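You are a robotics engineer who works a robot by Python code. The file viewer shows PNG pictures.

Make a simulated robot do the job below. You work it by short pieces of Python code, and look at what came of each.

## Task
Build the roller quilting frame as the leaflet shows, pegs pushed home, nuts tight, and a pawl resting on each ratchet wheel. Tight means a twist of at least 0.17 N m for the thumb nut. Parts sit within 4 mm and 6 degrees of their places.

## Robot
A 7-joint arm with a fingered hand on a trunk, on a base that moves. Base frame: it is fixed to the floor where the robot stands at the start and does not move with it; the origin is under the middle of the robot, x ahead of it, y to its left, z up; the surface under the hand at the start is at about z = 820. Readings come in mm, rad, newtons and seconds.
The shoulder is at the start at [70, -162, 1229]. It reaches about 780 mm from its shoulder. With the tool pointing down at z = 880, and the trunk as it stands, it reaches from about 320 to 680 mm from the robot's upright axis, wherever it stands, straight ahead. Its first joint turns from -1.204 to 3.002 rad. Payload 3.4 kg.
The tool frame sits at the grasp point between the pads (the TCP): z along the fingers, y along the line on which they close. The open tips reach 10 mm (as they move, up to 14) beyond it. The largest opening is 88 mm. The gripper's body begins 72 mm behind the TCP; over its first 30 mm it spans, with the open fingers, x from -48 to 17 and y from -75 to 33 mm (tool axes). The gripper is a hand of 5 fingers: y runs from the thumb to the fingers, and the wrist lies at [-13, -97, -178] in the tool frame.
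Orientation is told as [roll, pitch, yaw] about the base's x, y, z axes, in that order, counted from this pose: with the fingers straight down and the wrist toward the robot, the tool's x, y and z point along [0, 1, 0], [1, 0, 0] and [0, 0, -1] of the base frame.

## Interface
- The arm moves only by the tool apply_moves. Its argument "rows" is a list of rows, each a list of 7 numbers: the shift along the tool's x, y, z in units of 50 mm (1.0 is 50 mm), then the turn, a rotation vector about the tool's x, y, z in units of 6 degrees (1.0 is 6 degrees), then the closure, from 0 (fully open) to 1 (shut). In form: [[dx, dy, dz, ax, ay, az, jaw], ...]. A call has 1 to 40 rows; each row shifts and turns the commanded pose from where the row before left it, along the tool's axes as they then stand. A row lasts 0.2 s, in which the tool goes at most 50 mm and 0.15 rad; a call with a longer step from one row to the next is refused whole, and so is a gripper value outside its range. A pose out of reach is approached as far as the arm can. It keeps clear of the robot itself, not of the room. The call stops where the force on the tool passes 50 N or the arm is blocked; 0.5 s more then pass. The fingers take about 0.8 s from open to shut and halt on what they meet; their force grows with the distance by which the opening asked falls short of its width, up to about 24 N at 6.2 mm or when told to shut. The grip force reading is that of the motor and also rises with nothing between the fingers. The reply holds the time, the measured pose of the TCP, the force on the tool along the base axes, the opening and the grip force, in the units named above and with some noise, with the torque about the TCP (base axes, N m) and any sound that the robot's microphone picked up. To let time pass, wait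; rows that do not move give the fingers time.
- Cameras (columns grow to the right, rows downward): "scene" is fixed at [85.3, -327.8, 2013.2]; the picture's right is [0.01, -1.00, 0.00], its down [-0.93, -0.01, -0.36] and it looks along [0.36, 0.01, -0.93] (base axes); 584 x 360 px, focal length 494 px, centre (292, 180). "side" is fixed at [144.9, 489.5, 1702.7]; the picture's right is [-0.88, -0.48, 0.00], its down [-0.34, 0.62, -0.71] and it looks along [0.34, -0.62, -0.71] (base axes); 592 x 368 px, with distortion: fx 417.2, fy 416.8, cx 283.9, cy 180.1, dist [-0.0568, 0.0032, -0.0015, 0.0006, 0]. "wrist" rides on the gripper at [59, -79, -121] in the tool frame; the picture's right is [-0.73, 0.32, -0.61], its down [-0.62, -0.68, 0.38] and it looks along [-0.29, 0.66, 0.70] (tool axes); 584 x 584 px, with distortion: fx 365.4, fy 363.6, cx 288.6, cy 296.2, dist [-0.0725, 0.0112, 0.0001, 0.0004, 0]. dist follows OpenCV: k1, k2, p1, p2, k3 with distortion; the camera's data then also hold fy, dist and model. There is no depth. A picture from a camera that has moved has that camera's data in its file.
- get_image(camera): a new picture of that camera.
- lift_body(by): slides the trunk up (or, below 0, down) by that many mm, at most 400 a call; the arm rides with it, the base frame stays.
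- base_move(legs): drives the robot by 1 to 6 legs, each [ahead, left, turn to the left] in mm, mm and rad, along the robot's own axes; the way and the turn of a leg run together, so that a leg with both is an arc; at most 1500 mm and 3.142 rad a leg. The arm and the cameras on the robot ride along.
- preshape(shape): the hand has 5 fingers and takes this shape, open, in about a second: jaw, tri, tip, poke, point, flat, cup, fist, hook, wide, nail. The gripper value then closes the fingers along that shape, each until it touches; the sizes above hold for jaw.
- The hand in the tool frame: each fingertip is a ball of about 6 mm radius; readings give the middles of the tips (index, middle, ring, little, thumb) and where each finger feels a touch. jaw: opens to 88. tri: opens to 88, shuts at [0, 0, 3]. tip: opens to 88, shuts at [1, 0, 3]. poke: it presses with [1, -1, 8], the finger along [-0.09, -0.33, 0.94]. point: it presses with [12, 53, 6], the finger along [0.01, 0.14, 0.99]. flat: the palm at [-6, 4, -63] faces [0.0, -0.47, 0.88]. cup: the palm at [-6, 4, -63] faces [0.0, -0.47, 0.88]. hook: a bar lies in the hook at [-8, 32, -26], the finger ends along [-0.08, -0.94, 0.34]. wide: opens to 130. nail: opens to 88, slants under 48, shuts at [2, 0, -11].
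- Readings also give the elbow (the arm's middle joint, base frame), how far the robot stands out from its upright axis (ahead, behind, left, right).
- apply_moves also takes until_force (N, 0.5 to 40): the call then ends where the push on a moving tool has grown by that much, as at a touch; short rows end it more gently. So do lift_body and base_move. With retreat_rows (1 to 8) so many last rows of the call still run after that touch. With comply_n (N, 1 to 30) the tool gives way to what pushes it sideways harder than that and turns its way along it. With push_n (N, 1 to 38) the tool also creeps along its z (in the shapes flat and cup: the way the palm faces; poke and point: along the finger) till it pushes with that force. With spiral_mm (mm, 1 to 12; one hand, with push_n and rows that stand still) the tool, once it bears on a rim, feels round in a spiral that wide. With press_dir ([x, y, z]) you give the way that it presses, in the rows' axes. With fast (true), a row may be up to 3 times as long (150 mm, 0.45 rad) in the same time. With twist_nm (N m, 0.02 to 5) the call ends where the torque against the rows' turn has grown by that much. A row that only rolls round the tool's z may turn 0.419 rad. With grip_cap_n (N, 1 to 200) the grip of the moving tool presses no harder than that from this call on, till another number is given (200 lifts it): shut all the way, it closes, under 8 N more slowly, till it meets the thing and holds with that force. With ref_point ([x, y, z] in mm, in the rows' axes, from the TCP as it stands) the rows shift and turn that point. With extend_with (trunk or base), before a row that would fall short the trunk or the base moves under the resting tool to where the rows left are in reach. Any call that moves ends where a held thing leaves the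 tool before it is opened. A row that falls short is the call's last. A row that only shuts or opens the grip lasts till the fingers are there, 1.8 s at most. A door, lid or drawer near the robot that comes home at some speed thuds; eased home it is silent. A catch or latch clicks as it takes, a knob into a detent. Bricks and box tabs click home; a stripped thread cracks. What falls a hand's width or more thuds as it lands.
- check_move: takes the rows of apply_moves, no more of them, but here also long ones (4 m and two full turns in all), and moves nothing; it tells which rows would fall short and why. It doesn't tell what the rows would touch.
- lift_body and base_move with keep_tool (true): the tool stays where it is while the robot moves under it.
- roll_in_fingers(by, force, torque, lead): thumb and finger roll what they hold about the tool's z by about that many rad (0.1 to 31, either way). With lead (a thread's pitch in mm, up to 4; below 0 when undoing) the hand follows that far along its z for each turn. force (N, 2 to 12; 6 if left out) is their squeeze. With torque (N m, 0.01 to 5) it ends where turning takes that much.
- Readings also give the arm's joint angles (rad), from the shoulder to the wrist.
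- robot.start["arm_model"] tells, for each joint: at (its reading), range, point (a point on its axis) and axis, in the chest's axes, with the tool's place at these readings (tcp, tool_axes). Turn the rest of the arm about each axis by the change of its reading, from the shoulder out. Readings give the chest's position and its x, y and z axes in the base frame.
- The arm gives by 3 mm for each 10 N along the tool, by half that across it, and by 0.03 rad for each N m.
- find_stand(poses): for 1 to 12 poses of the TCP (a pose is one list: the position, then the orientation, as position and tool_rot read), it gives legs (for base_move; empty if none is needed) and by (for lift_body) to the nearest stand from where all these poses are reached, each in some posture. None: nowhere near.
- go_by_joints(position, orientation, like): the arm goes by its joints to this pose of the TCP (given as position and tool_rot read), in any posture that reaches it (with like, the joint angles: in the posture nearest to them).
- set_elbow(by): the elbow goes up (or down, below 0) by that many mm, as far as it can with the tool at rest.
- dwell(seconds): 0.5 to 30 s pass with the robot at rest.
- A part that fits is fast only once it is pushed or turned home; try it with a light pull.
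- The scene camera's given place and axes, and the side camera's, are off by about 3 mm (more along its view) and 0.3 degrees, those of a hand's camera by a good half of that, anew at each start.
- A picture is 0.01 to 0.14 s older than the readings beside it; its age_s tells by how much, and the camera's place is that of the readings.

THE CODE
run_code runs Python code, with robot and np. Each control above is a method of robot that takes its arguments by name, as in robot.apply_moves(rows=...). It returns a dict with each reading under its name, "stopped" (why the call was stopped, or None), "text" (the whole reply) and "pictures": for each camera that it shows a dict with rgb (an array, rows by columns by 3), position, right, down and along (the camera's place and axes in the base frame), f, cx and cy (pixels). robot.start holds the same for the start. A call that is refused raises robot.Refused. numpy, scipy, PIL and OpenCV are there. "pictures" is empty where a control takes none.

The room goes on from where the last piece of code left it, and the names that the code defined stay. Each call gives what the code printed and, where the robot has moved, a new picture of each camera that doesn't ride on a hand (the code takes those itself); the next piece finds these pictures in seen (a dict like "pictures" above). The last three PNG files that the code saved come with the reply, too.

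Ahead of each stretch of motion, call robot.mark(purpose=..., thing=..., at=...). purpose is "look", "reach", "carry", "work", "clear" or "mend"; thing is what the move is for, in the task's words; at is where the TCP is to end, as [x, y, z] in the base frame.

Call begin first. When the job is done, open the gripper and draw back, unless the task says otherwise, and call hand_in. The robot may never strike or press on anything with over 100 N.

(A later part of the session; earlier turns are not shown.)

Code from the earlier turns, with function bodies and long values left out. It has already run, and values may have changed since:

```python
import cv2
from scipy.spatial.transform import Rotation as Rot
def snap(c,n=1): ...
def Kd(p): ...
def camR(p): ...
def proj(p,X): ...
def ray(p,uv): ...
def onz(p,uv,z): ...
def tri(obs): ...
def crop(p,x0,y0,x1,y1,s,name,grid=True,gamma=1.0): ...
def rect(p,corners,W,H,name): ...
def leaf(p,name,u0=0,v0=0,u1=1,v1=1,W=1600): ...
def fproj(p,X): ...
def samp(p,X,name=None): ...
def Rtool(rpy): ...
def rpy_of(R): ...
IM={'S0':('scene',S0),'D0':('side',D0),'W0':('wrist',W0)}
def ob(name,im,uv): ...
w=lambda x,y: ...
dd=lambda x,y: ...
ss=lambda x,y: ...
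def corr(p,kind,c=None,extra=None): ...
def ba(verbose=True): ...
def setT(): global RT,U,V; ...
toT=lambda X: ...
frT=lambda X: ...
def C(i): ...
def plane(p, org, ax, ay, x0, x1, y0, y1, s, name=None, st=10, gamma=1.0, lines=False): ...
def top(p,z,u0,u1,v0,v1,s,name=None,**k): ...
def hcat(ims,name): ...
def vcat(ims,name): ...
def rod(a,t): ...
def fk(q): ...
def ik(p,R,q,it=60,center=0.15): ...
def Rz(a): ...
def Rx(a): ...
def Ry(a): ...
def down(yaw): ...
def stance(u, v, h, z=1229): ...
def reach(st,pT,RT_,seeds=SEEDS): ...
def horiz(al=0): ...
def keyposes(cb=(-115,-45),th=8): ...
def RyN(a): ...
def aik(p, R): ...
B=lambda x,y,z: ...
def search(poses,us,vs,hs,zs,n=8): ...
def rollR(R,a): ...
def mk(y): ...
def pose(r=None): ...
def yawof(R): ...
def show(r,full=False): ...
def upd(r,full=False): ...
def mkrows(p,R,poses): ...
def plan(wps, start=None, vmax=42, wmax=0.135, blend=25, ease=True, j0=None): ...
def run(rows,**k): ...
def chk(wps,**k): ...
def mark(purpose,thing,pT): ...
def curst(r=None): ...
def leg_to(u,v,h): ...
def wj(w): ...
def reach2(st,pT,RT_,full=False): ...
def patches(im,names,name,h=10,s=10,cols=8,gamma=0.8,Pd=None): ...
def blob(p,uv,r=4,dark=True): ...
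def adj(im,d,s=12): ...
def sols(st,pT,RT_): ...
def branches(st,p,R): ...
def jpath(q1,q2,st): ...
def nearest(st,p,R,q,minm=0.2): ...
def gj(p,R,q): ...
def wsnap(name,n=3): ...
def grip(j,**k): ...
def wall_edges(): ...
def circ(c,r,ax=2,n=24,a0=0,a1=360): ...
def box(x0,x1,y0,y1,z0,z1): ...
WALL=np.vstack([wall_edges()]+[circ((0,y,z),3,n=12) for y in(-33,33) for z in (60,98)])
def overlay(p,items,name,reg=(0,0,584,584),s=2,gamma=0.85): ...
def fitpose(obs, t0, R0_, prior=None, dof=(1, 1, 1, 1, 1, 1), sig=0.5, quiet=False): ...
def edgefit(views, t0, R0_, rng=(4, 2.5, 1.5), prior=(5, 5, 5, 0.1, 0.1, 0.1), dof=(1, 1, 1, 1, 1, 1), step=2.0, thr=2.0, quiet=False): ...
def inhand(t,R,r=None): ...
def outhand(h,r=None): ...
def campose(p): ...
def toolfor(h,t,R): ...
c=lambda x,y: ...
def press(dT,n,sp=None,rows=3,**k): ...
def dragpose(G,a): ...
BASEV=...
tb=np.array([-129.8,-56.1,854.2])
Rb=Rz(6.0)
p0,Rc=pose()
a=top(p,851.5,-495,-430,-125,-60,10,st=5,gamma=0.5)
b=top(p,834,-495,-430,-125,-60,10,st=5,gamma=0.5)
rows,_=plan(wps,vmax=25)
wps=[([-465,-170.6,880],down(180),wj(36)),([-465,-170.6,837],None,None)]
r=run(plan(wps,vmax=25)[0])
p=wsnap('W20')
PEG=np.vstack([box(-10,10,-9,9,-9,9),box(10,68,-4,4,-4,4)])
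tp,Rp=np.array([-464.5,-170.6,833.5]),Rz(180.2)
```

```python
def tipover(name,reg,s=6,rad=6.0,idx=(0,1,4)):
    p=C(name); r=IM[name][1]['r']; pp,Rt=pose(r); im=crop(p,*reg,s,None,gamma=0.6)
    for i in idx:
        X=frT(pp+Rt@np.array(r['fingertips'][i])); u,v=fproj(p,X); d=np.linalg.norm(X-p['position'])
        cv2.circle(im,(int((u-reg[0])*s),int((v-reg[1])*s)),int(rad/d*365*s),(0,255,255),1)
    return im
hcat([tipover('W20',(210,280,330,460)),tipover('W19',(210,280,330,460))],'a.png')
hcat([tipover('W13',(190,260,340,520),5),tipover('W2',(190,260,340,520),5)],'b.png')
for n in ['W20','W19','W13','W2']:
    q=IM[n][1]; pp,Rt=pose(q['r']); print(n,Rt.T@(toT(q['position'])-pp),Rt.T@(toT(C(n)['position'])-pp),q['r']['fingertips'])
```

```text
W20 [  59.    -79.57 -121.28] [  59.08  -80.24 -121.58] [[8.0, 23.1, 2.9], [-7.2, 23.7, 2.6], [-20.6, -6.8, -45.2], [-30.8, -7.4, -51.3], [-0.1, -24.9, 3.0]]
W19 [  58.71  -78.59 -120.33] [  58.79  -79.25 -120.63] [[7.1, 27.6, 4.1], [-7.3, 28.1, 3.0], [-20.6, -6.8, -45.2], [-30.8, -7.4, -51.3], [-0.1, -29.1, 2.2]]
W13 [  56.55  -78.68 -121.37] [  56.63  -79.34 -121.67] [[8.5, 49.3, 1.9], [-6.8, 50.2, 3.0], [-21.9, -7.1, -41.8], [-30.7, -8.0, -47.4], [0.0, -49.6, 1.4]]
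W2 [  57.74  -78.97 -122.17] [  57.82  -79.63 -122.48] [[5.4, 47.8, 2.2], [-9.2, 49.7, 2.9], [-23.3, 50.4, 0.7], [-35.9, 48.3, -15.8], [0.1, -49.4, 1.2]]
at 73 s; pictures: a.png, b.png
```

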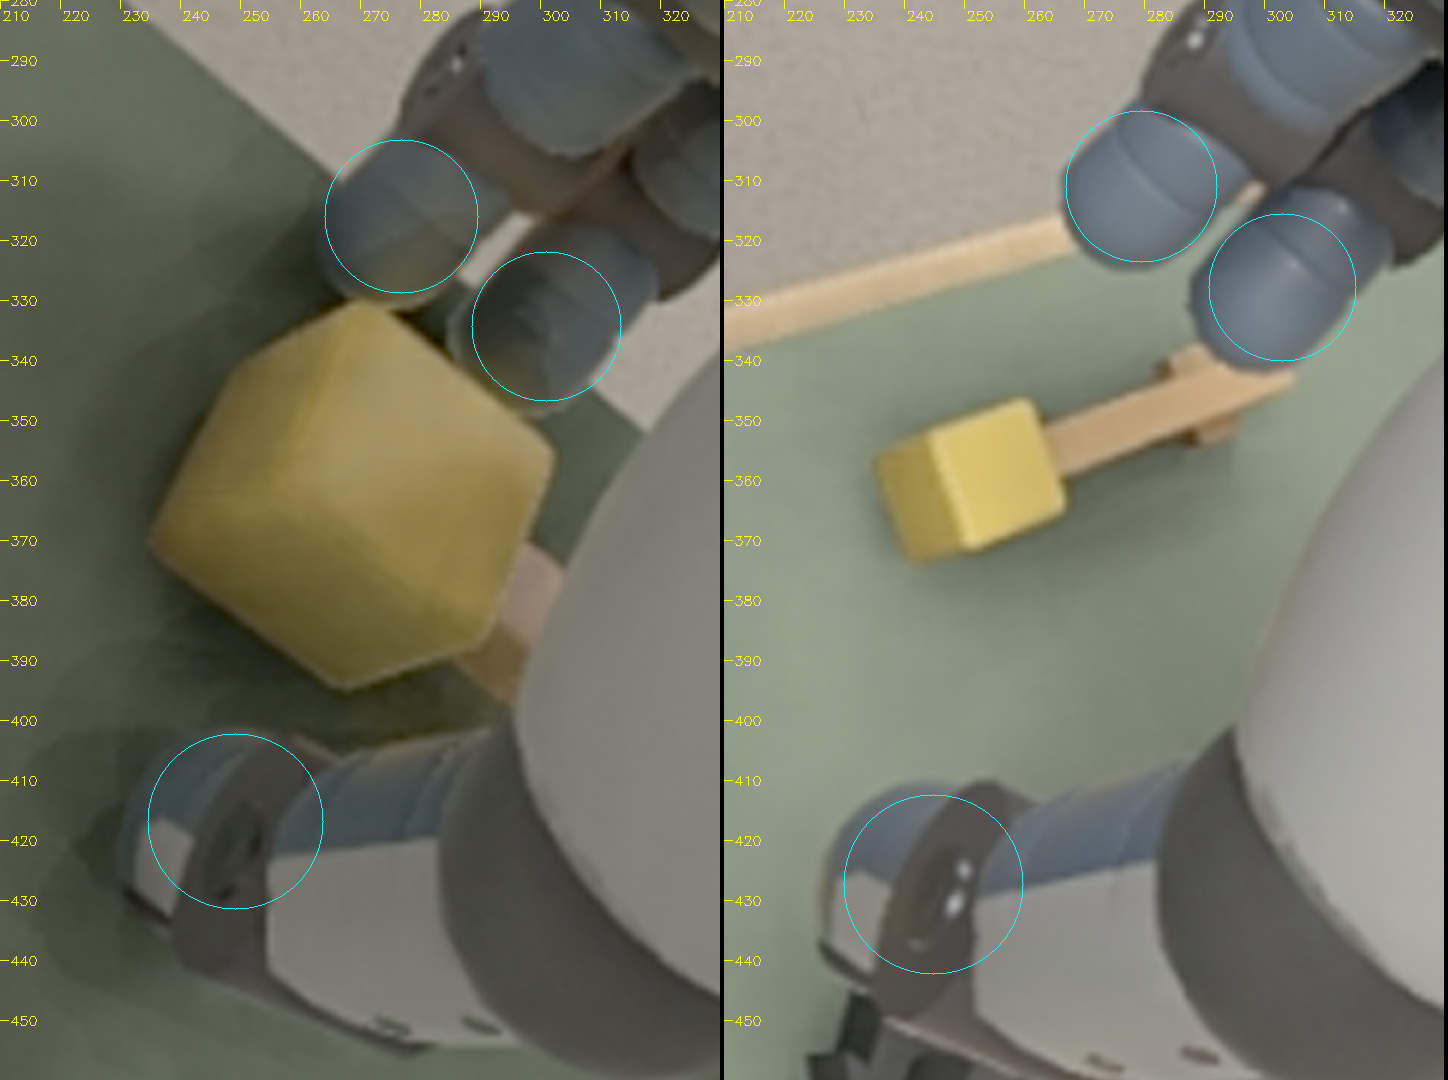

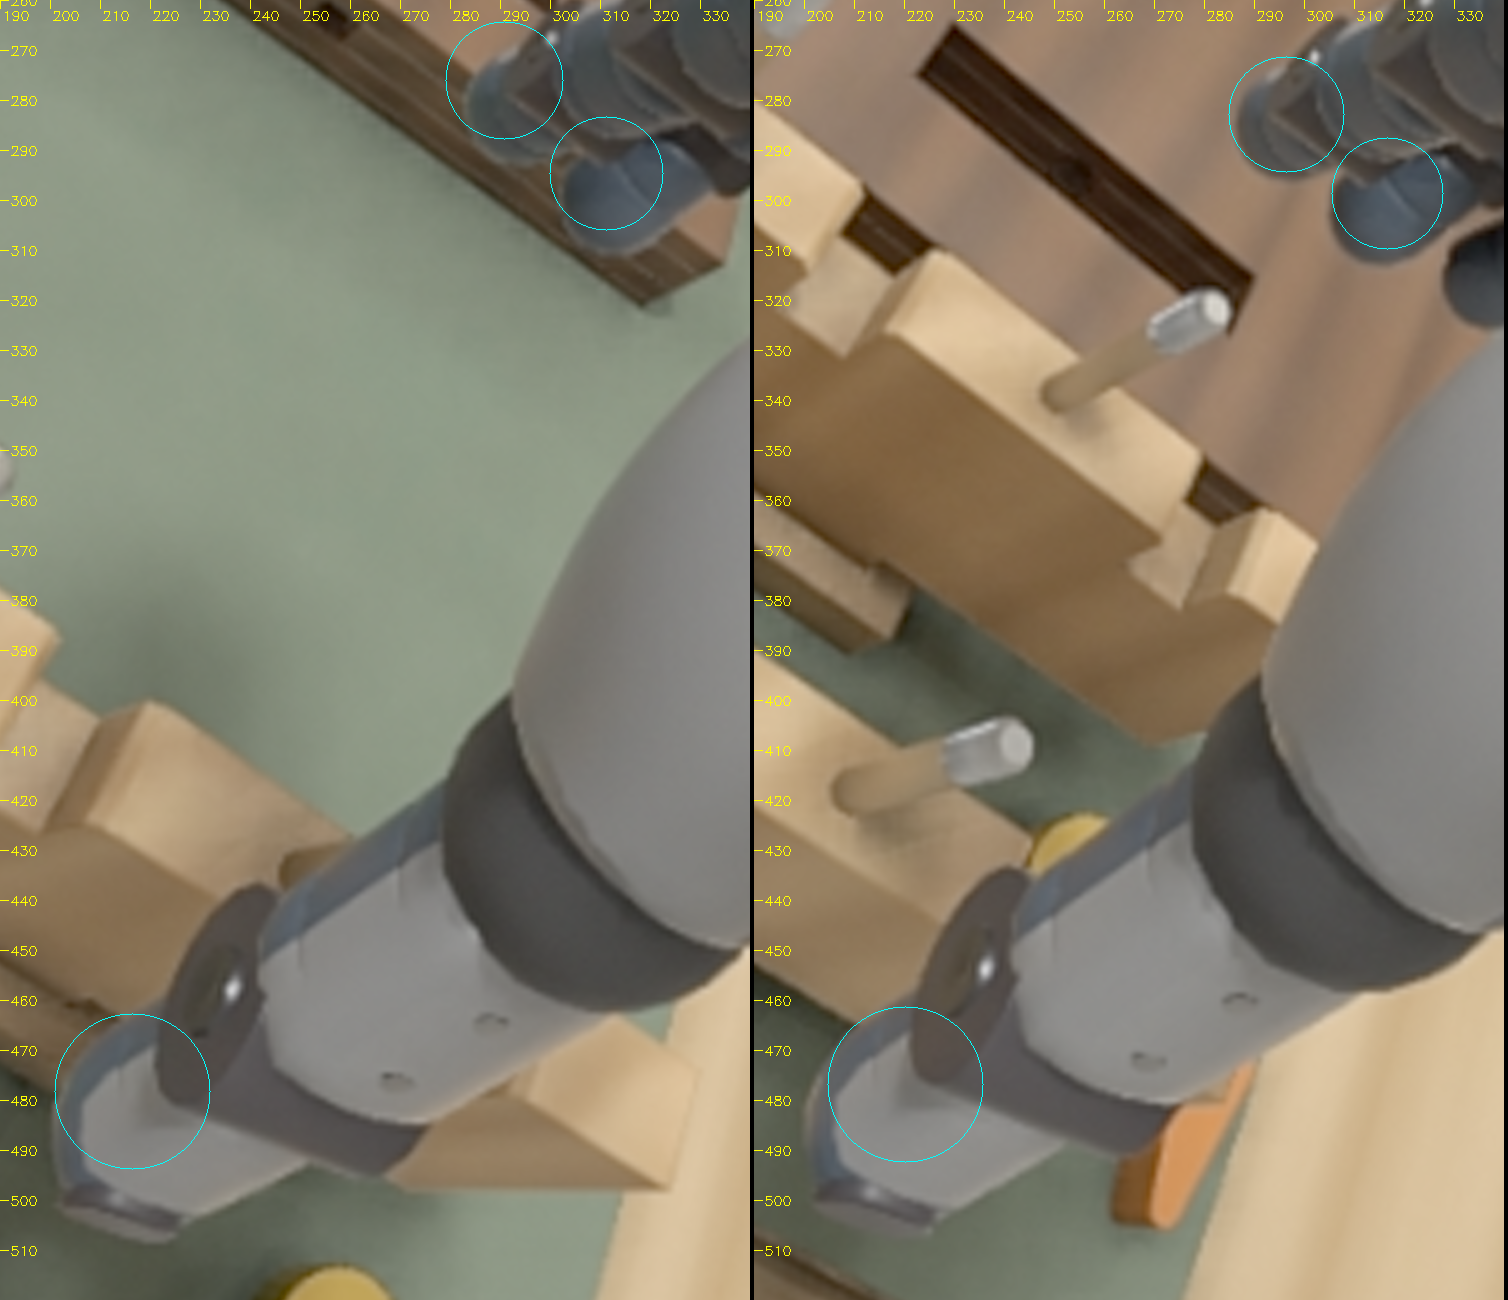

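```python
# tool pose from the picture's own camera data (rigid mount)
_q=IM['W0'][1]; _Rt=Rtool(robot.start['tool_rot'])
MR=np.array([[-0.73,0.32,-0.61],[-0.62,-0.68,0.38],[-0.29,0.66,0.70]])
Ms=[camR(IM[n][1])@RT@IM[n][1]['pose'][1] for n in IM if 'pose' in IM[n][1]]
MR=Rot.from_matrix(np.array(Ms)).mean().as_matrix()
MP=np.array([IM[n][1]['pose'][1].T@(toT(IM[n][1]['position'])-IM[n][1]['pose'][0]) for n in IM if 'pose' in IM[n][1]]); print(MP.mean(0),MP.std(0),np.degrees(np.array([Rot.from_matrix(m@MR.T).as_rotvec() for m in Ms]).std(0)))
MP=np.array([58.8,-79.,-121.])
def cpose(name):
    q=IM[name][1]; Rt=(camR(q)@RT).T@MR; return toT(q['position'])-Rt@MP,Rt
def inh(name,t,R): p,Rt=cpose(name); return Rt.T@(t-p),Rt.T@R
def outh(name,h): p,Rt=cpose(name); return p+Rt@h[0],Rt@h[1]
def rel(name,poses): return mkrows(*cpose(name),poses)
p0,Rc=pose()
rows=mkrows(p0,Rc,[(p0+[0,-0.5,2.5],Rc,wj(30)),(p0+[0,-0.5,2.5],Rc,1),(p0+[0,-0.5,2.5],Rc,1),(p0+[0,-0.5,2.5],Rc,1)])
r=run(rows,grip_cap_n=14); print(r['fingertips'])
mark('carry','peg',B(-232,0,846))
p0,Rc=pose(); r=run(plan([(p0+[0,0,25],None,None)],vmax=12)[0]); print(r['fingertips'])
p=wsnap('W21'); H=inh('W20',tp,Rp); t,R=outh('W21',H)
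overlay(p,[(PEG,t+[0,0,-2],R)],'a.png',(180,250,460,530),4.5);
```

```text
[  58.18  -78.64 -121.24] [0.89 0.73 0.81] [0.06 0.07 0.08]
t 74.0 stop None | T [-465.59 -169.94  839.9 ] yaw 179.95 z [-0.  0. -1.] | F [0.25 0.19 1.4 ] M [-0.01  0.02  0.  ] w 18.1 g 14.3 q [ 0.82  0.41 -1.43  0.68  1.86 -1.27 -2.24]
    mean force: [-0.09, 0.26, 0.79]
    touch: [[6.9, 11.8, 3.4], [-7.2, 11.2, 3.5], -, -, [0.6, -6.9, 0.6]]
    joints allow a turn about the tool's z of: [1.222, -0.349]
[[7.1, 15.1, 2.4], [-6.6, 14.6, 2.8], [-20.2, -6.1, -52.6], [-30.8, -5.2, -57.7], [0.9, -10.9, 0.8]]
t 75.1 stop None | T [-464.29 -170.02  863.5 ] yaw 179.83 z [ 0.  0. -1.] | F [-0.03  0.09 -1.2 ] M [ 0.01 -0.03  0.03] w 18.1 g 13.9 q [ 0.87  0.51 -1.49  0.88  1.89 -1.24 -2.12]
    touch: [[7.3, 10.8, 3.4], [-8.0, 10.5, 2.7], -, -, [0.0, -6.8, 0.9]]
    joints allow a turn about the tool's z of: [1.047, -1.396]
[[5.8, 14.3, 3.4], [-7.9, 14.5, 1.8], [-21.3, -4.1, -55.2], [-31.2, -4.2, -59.3], [0.7, -11.5, 1.4]]
at 75 s; pictures: scene, side, a.png
```

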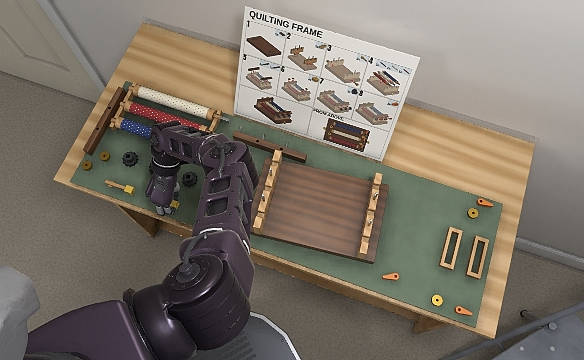

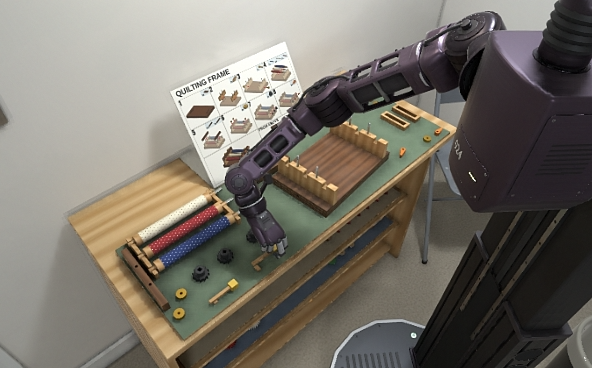

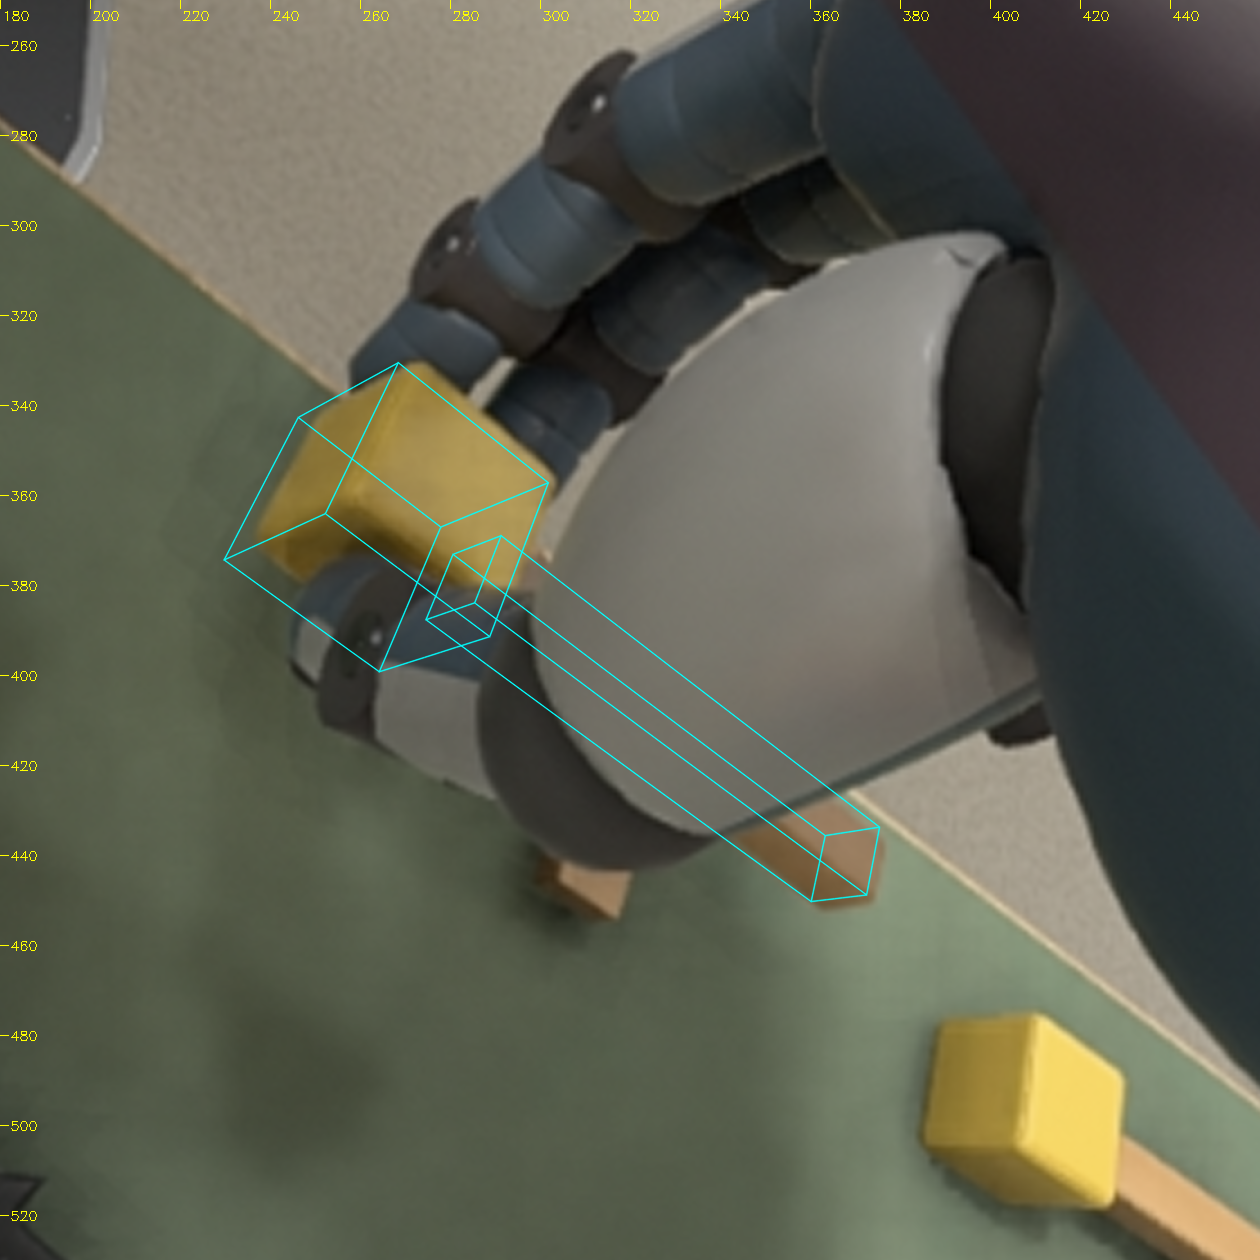

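```python
hx,hy=9.55,8.55
PV_L=np.array([((-hx,-hy,hy),(-hx,hy,hy)),((-hx,hy,-hy),(-hx,hy,hy)),((-hx,-hy,-hy),(-hx,hy,-hy)),((-hx,hy,hy),(hx,hy,hy)),((hx,hy,hy),(hx,-3,hy)),
  ((58,-4,-4),(66,-4,-4)),((62,4,4),(66,4,4)),((68,-3,4),(68,3,4)),((68,-4,-3),(68,-4,3))],float)
t,R=edgefit([(p,PV_L[1:])],t+[-1,0,-1],R,rng=(5,3,2,1.5),prior=(1.5,1.5,1.5,.03,.05,.05),step=1); H=inh('W21',t,R); print(H)
overlay(p,[(PEG,t,R)],'a.png',(180,250,460,530),4.5)
holeL=tb+Rb@[-160,0,-13]
pT,RT_=toolfor(H,holeL+Rb@[-68-8,0,0],Rb); print(pT,RT_)
wps=[([-450,-160,890],down(165),None),([-415,-125,890],down(90),None),(pT+[-12,-3,35],RT_,None),(pT,None,None)]
rows,_=plan(wps,vmax=30); print(len(rows),robot.check_move(rows=rows)['text'])
```

```text
t [-464.67 -173.05  858.67] rot [ -1.11  -0.01 178.73] n 86 / 88 med 0.19
(array([0.11, 2.09, 5.3 ]), array([[-1.  , -0.02, -0.01],
       [-0.02,  1.  , -0.  ],
       [ 0.01, -0.  , -1.  ]]))
[-364.2   -82.81  846.5 ] [[-0.99 -0.13  0.01]
 [-0.13  0.99 -0.  ]
 [-0.01 -0.   -1.  ]]
26 every row is in reach
fingertips at the last pose, as now bent (base frame): [[520.0, -151.0, 843.0], [518.0, -164.0, 844.0], [498.0, -173.0, 902.0], [496.0, -183.0, 906.0], [495.0, -151.0, 846.0]]
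at 75 s; pictures: scene, side, a.png
```

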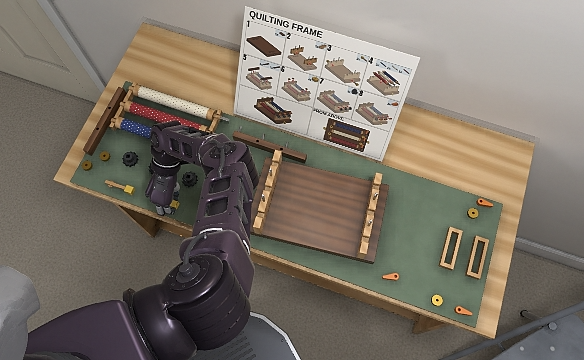

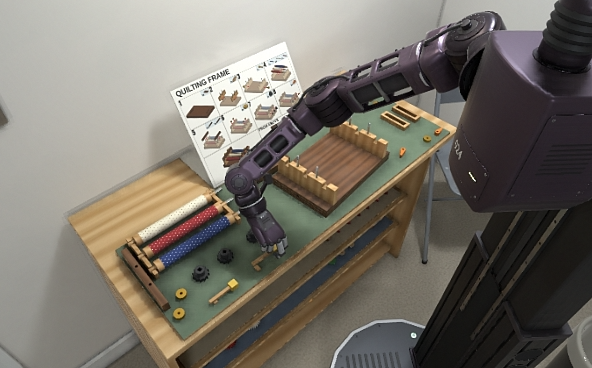

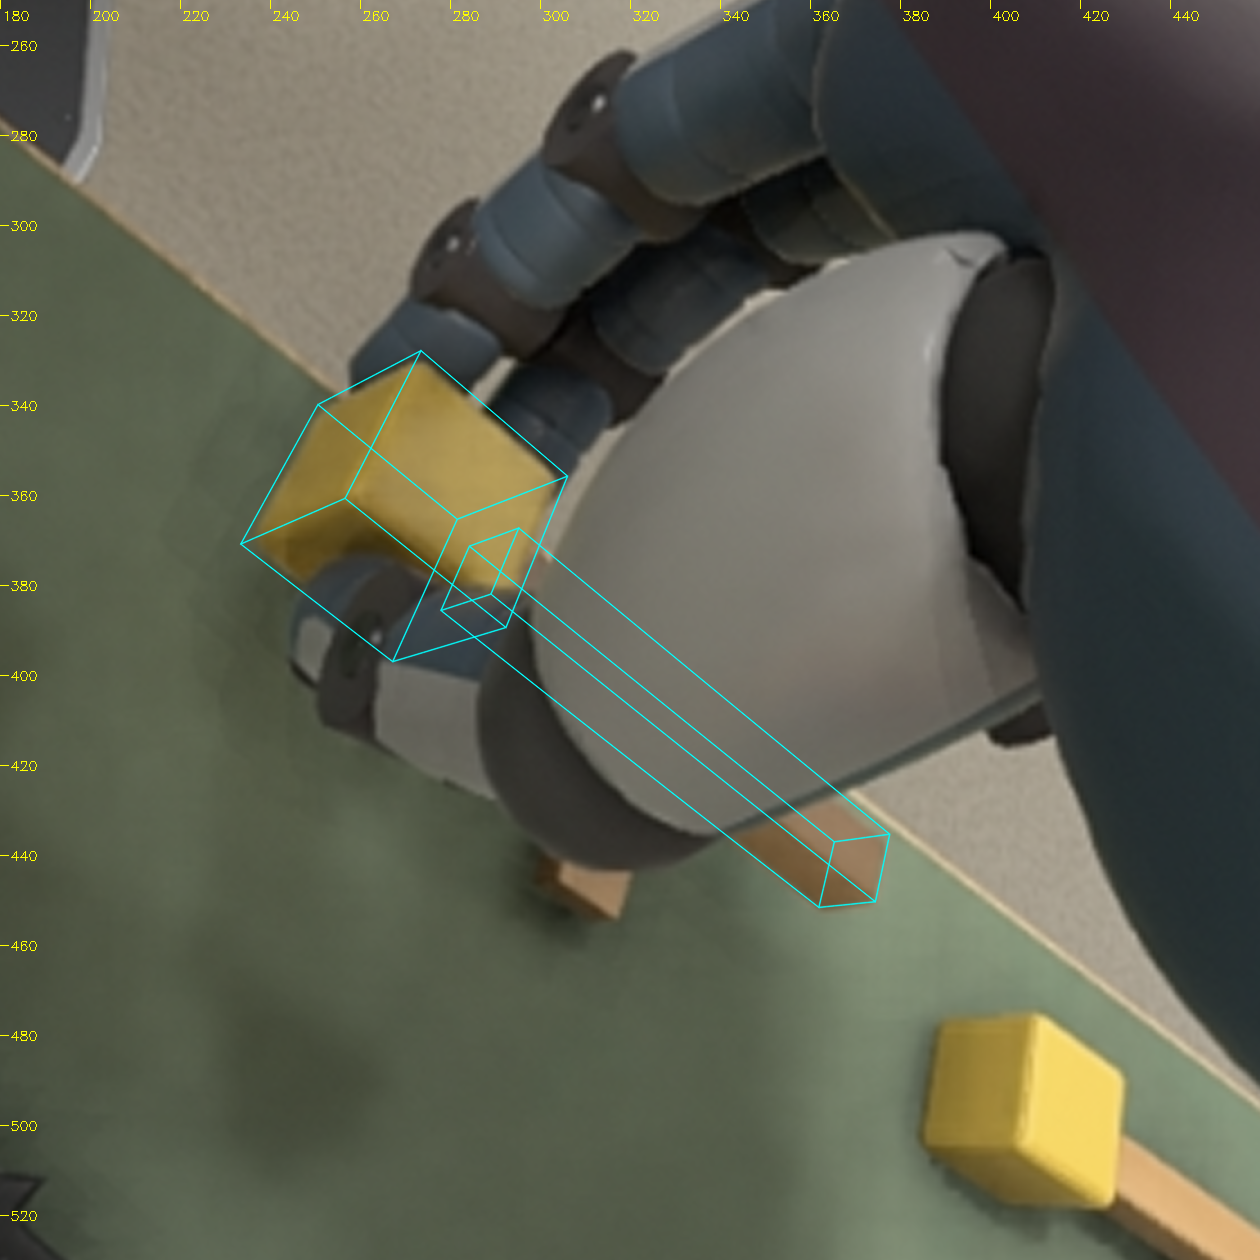

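```python
pT,RT_=toolfor(H,holeL+Rb@[-68-10,0,1.5],Rb)
wps=[([-450,-160,890],down(165),None),([-415,-125,890],down(90),None),(pT+[-12,-3,35],RT_,None),(pT,None,None)]
r=run(plan(wps,vmax=30)[0]); print(r['fingertips'])
p=wsnap('W22'); t,R=outh('W22',H)
HOLES=np.vstack([box(x,x+0.01,-5,5,-18,-8) for x in(-160,160)])
BASEH=np.vstack([box(-160,160,-100,100,-30,0),HOLES])
overlay(p,[(PEG,t,R),(BASEH,tb,Rb,(255,0,255)),(WALL,tb+Rb@[-125,0,0],Rb,(255,255,0))],'a.png',(180,230,530,584),3.8,gamma=0.6);
```

```text
t 80.8 stop None | T [-367.42  -83.55  849.2 ] yaw 7.26 z [ 0.01 -0.   -1.  ] | F [-0.43 -0.89  0.1 ] M [-0.04  0.02  0.  ] w 18.0 g 13.7 q [ 0.02  0.62 -0.57  1.61 -0.12 -1.17  1.46]
    touch: [[6.9, 11.4, 2.6], [-8.5, 9.7, 2.2], -, -, [0.6, -6.7, 1.0]]
    joints allow a turn about the tool's z of: [0.349, -1.222]
[[5.8, 14.3, 3.4], [-7.9, 14.5, 1.8], [-21.3, -4.1, -55.2], [-31.2, -4.2, -59.3], [0.7, -11.5, 1.4]]
at 81 s; pictures: scene, side, a.png
```

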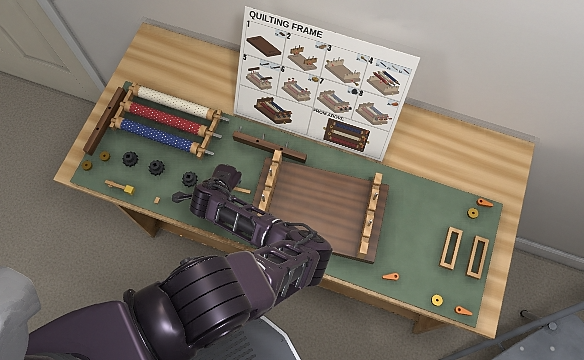

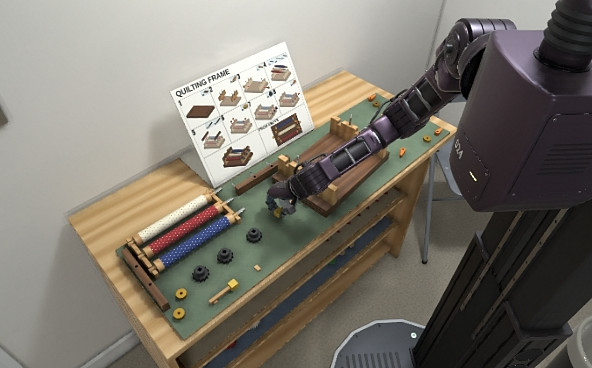

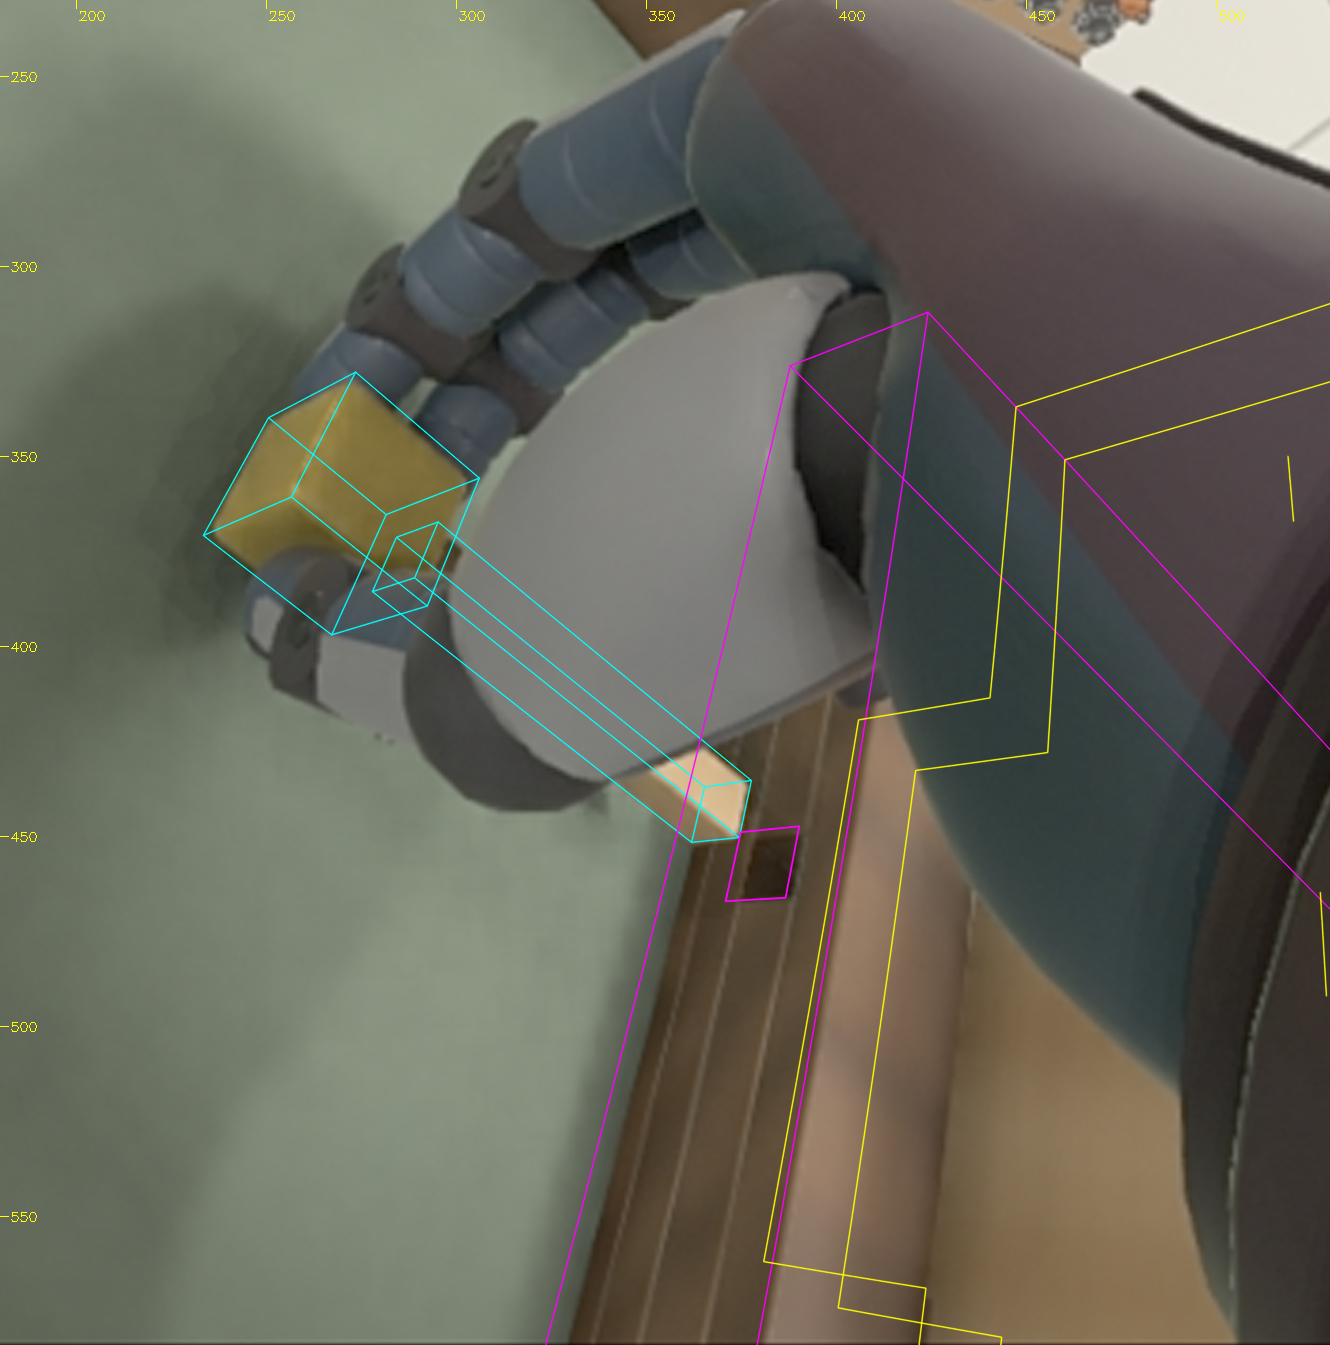

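```python
ZM=826.0
a=plane(p,tb+Rb@[-160,0,0],Rb@[0,-1,0],[0,0,1],-25,35,-34,6,16,st=5,gamma=0.5)
t,R=edgefit([(p,PV_L[1:])],t,R,rng=(3,2,1.5),prior=(1.5,1.5,1.5,.03,.05,.05),step=1); H2=inh('W22',t,R); print(H2)
print('tip in base',Rb.T@(t+R@[68,0,0]-tb))
b=plane(C('W14'),tb+Rb@[160,0,0],Rb@[0,1,0],[0,0,1],-25,35,-34,6,16,st=5,gamma=0.5)
vcat([a,b],'a.png')
```

```text
t [-368.01  -80.26  842.83] rot [-0.65 -0.11  6.12] n 86 / 88 med 0.17
(array([0.39, 1.89, 5.33]), array([[-1.  , -0.02, -0.01],
       [-0.02,  1.  ,  0.  ],
       [ 0.01,  0.  , -1.  ]]))
tip in base [-171.43    1.01  -11.29]
at 81 s; pictures: a.png
```

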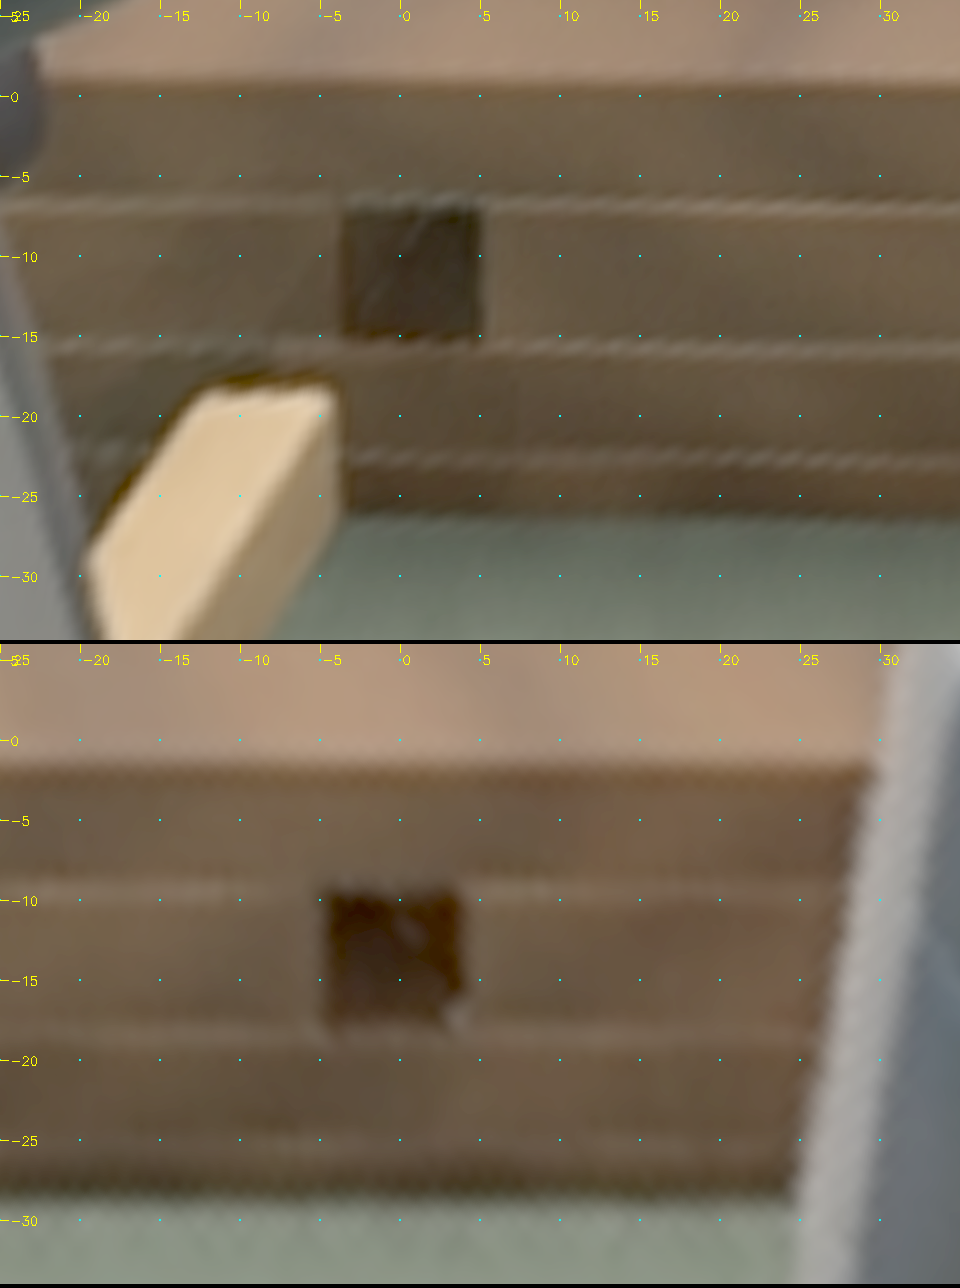

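```python
def dmove(dT,R=None,vmax=5,j=None,**k):
    p0,Rc=pose(); return run(plan([(p0+np.array(dT,float),None if R is None else R@Rc,j)],vmax=vmax,wmax=k.pop('wmax',0.04))[0],**k)
r=dmove(Rb@[10,-1.5,-0.3],vmax=4,until_force=3)
p=wsnap('W23'); t,R=outh('W23',H2)
a=plane(p,tb+Rb@[-160,0,0],Rb@[0,-1,0],[0,0,1],-20,20,-30,6,22,'a.png',st=5,gamma=0.5); print('tip in base',Rb.T@(t+R@[68,0,0]-tb))
```

```text
t 82.3 stop None | T [-356.44  -84.09  847.6 ] yaw 7.37 z [ 0.01 -0.   -1.  ] | F [ 0.06  0.13 -0.4 ] M [-0.01 -0.    0.04] w 18.0 g 14.2 q [-0.01  0.64 -0.56  1.63 -0.12 -1.16  1.47]
    touch: [[6.9, 10.8, 2.6], [-7.5, 9.5, 1.7], -, -, [-0.1, -7.1, 1.5]]
    joints allow a turn about the tool's z of: [0.349, -1.222]
tip in base [-161.71   -1.23  -10.92]
at 82 s; pictures: scene, side, a.png
```

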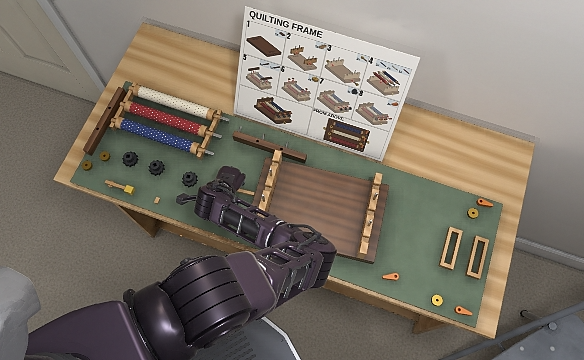

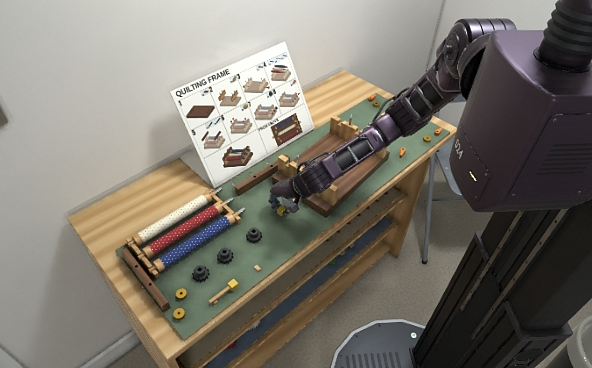

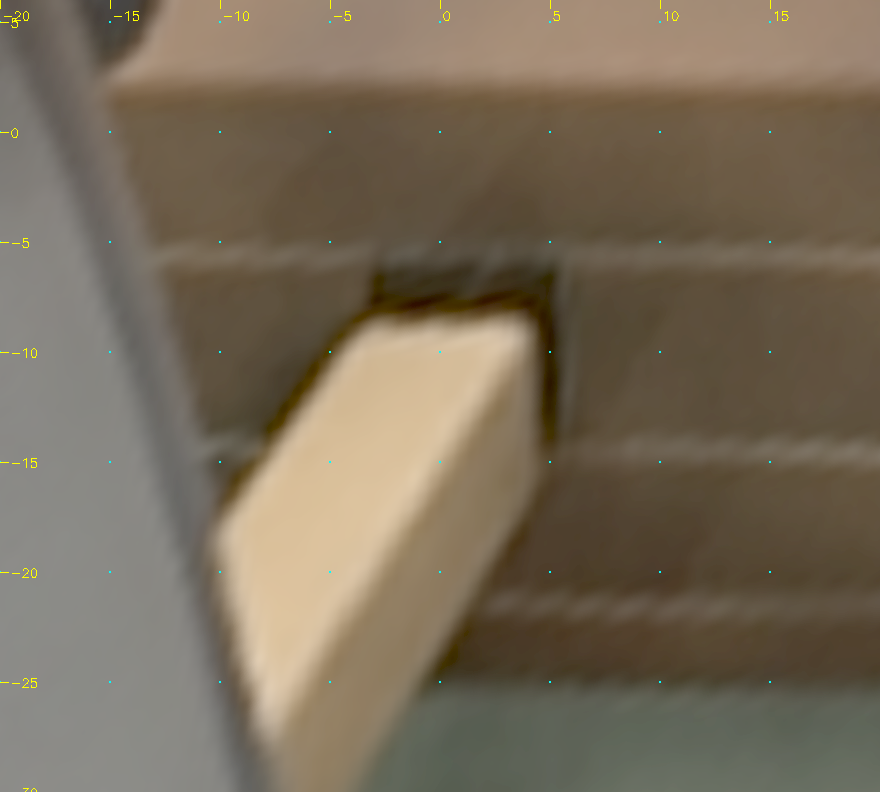

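```python
mark('work','peg',B(-187,0,847))
p0,Rc=pose(); ax=Rb@[1,0,0]; p1=p0+Rb@[0,0.2,0.5]
rows=mkrows(p0,Rc,[(p1+ax*d,Rc,1) for d in (1,2.5,4,6,9,13,18,23,28,33,38,41)])
r=run(rows,until_force=4)
p=wsnap('W24'); t,R=outh('W24',H2); print('tip in base',Rb.T@(t+R@[68,0,0]-tb))
overlay(p,[(PEG,t,R),(BASEH,tb,Rb,(255,0,255))],'a.png',(180,230,530,584),3.4,gamma=0.6);
```

```text
t 85.1 stop None | T [-314.98  -77.92  847.9 ] yaw 7.37 z [ 0.01 -0.   -1.  ] | F [-0.03  0.09 -0.8 ] M [ 0.03  0.03 -0.02] w 17.6 g 14.0 q [-0.11  0.73 -0.51  1.68 -0.1  -1.1   1.5 ]
    touch: [[5.7, 11.7, 3.7], [-7.4, 11.1, 2.0], -, -, [-0.8, -7.1, 1.1]]
    joints allow a turn about the tool's z of: [1.047, -6.109]
tip in base [-120.81   -0.44  -11.37]
at 85 s; pictures: scene, side, a.png
```

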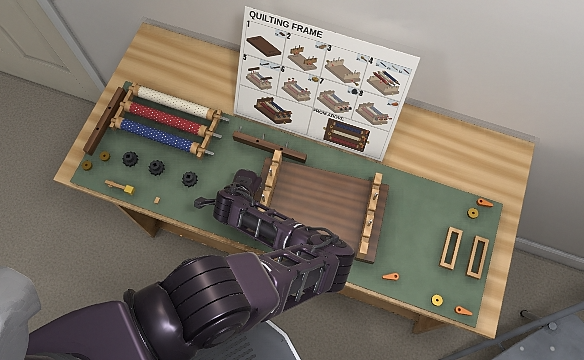

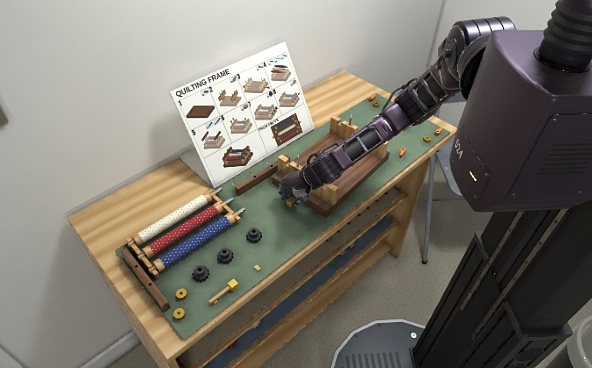

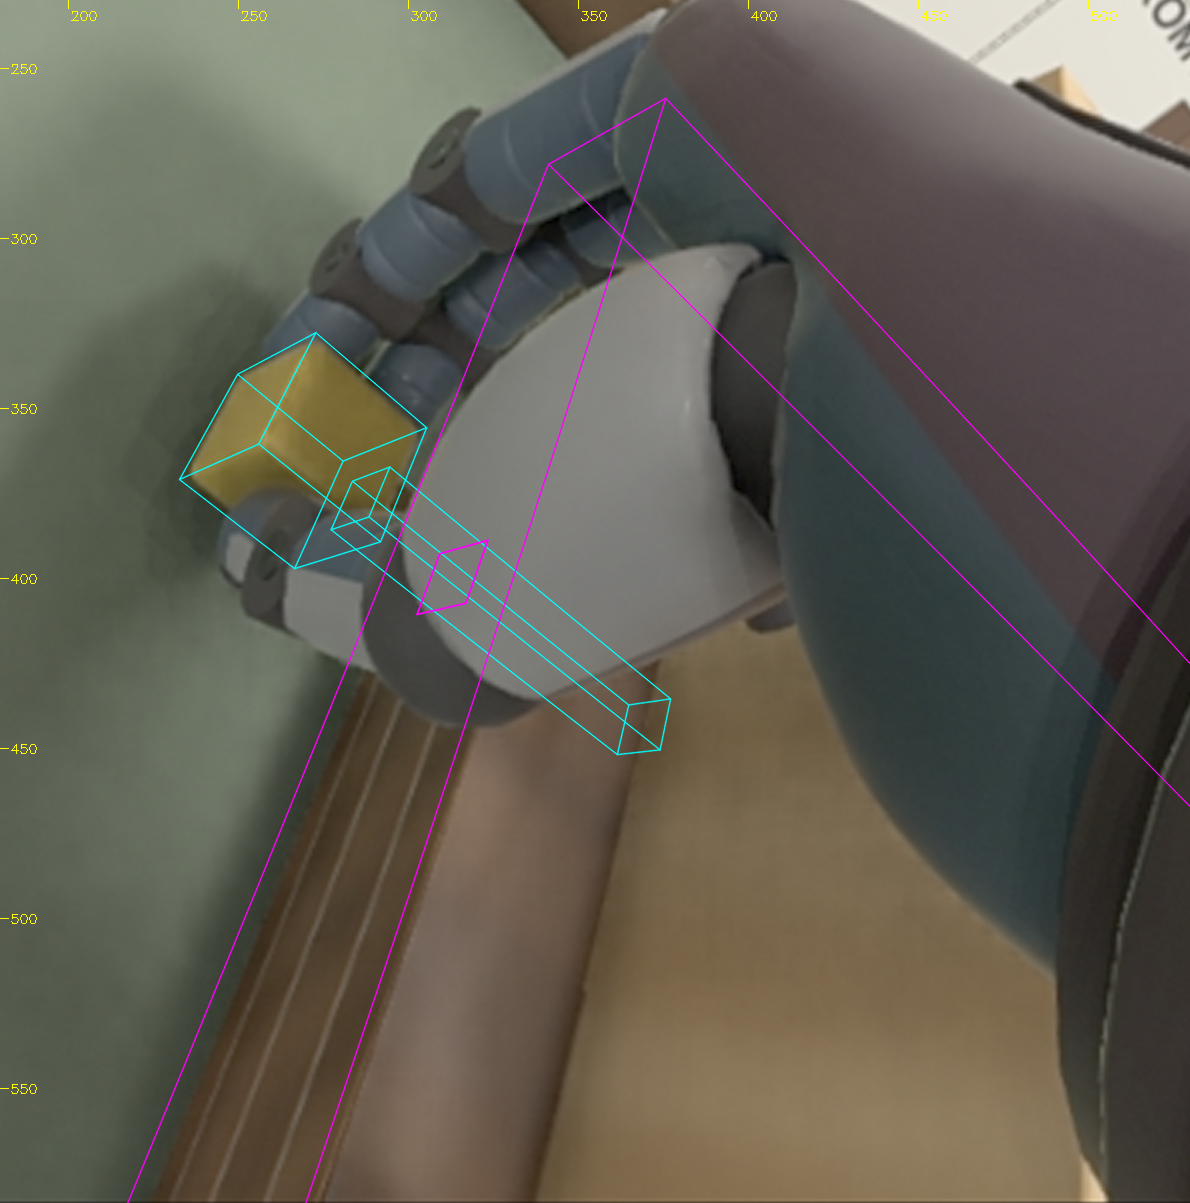

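```python
p0,Rc=pose()
pb=p0+Rb@[-29,0,0]; pc=pb+Rb@[0,-2.5,-1.5]
rows=mkrows(p0,Rc,[(p0,Rc,wj(30)),(p0+Rb@[-4,1.5,0],Rc,wj(30)),(p0+Rb@[-16,1.5,0],Rc,wj(30)),(pb+Rb@[2,1,0],Rc,wj(30)),(pc,Rc,wj(10)),(pc,Rc,wj(2))])
r=run(rows); print(r['fingertips'])
p0,Rc=pose()
rows=mkrows(p0,Rc,[(p0+ax*d,Rc,wj(2)) for d in (4,9,14,18,21,23,25,27,29,31,33)])
r=run(rows,until_force=7); print(r['fingertips'])
p=wsnap('W25'); print('TCP in base',Rb.T@(cpose('W25')[0]-tb))
overlay(p,[(PEG,tb+Rb@[-170,0,-12],Rb),(BASEH,tb,Rb,(255,0,255))],'a.png',(180,230,530,584),3.4,gamma=0.6);
IM['S']=('scene',snap('scene',4)); IM['D']=('side',snap('side',4))
edgefit([(C('S'),BASEV[[2,4]]),(C('D'),BASEV[[0,1,2]])],tb,Rb,dof=(1,1,0,0,0,1),rng=(3,2,1.2));
```

```text
t 88.3 stop None | T [-345.32  -83.21  846.7 ] yaw 7.26 z [ 0.01 -0.   -1.  ] | F [-0.35  0.09  1.5 ] M [0.02 0.05 0.01] w 3.6 g 0.1 q [-0.04  0.66 -0.54  1.65 -0.12 -1.14  1.47]
    joints allow a turn about the tool's z of: [0.349, -1.222]
[[7.2, 7.1, 2.9], [-6.6, 6.2, 3.3], [-21.3, -5.1, -47.2], [-31.3, -6.5, -52.1], [0.8, -7.9, 2.3]]
t 91.2 stop stopped in row 11: the force on the tool changed by as much as was asked; the commanded pose now lies on the row's line, as far along as the tool got | T [-317.96  -80.64  847.1 ] yaw 7.77 z [ 0.01 -0.01 -1.  ] | F [-3.06 -0.32  0.6 ] M [0.06 0.01 0.01] w 2.1 g 0.0 q [-0.11  0.73 -0.53  1.68 -0.1  -1.09  1.51]
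    touch: [-, [-11.6, 9.3, 2.3], -, -, -]
    joints allow a turn about the tool's z of: [1.047, -6.109]
    stopped in row 11: the force on the tool changed by as much as was asked; the commanded pose now lies on the row's line, as far along as the tool got
[[7.2, 7.1, 2.9], [-8.5, 6.6, 3.0], [-21.3, -5.1, -47.2], [-31.3, -6.5, -52.1], [-0.5, -8.2, 3.0]]
TCP in base [-189.43   -4.9    -6.2 ]
t [-128.7   -56.06  854.2 ] rot [0.   0.   5.86] n 610 / 680 med 0.27
at 91 s; pictures: scene, side, a.png
```

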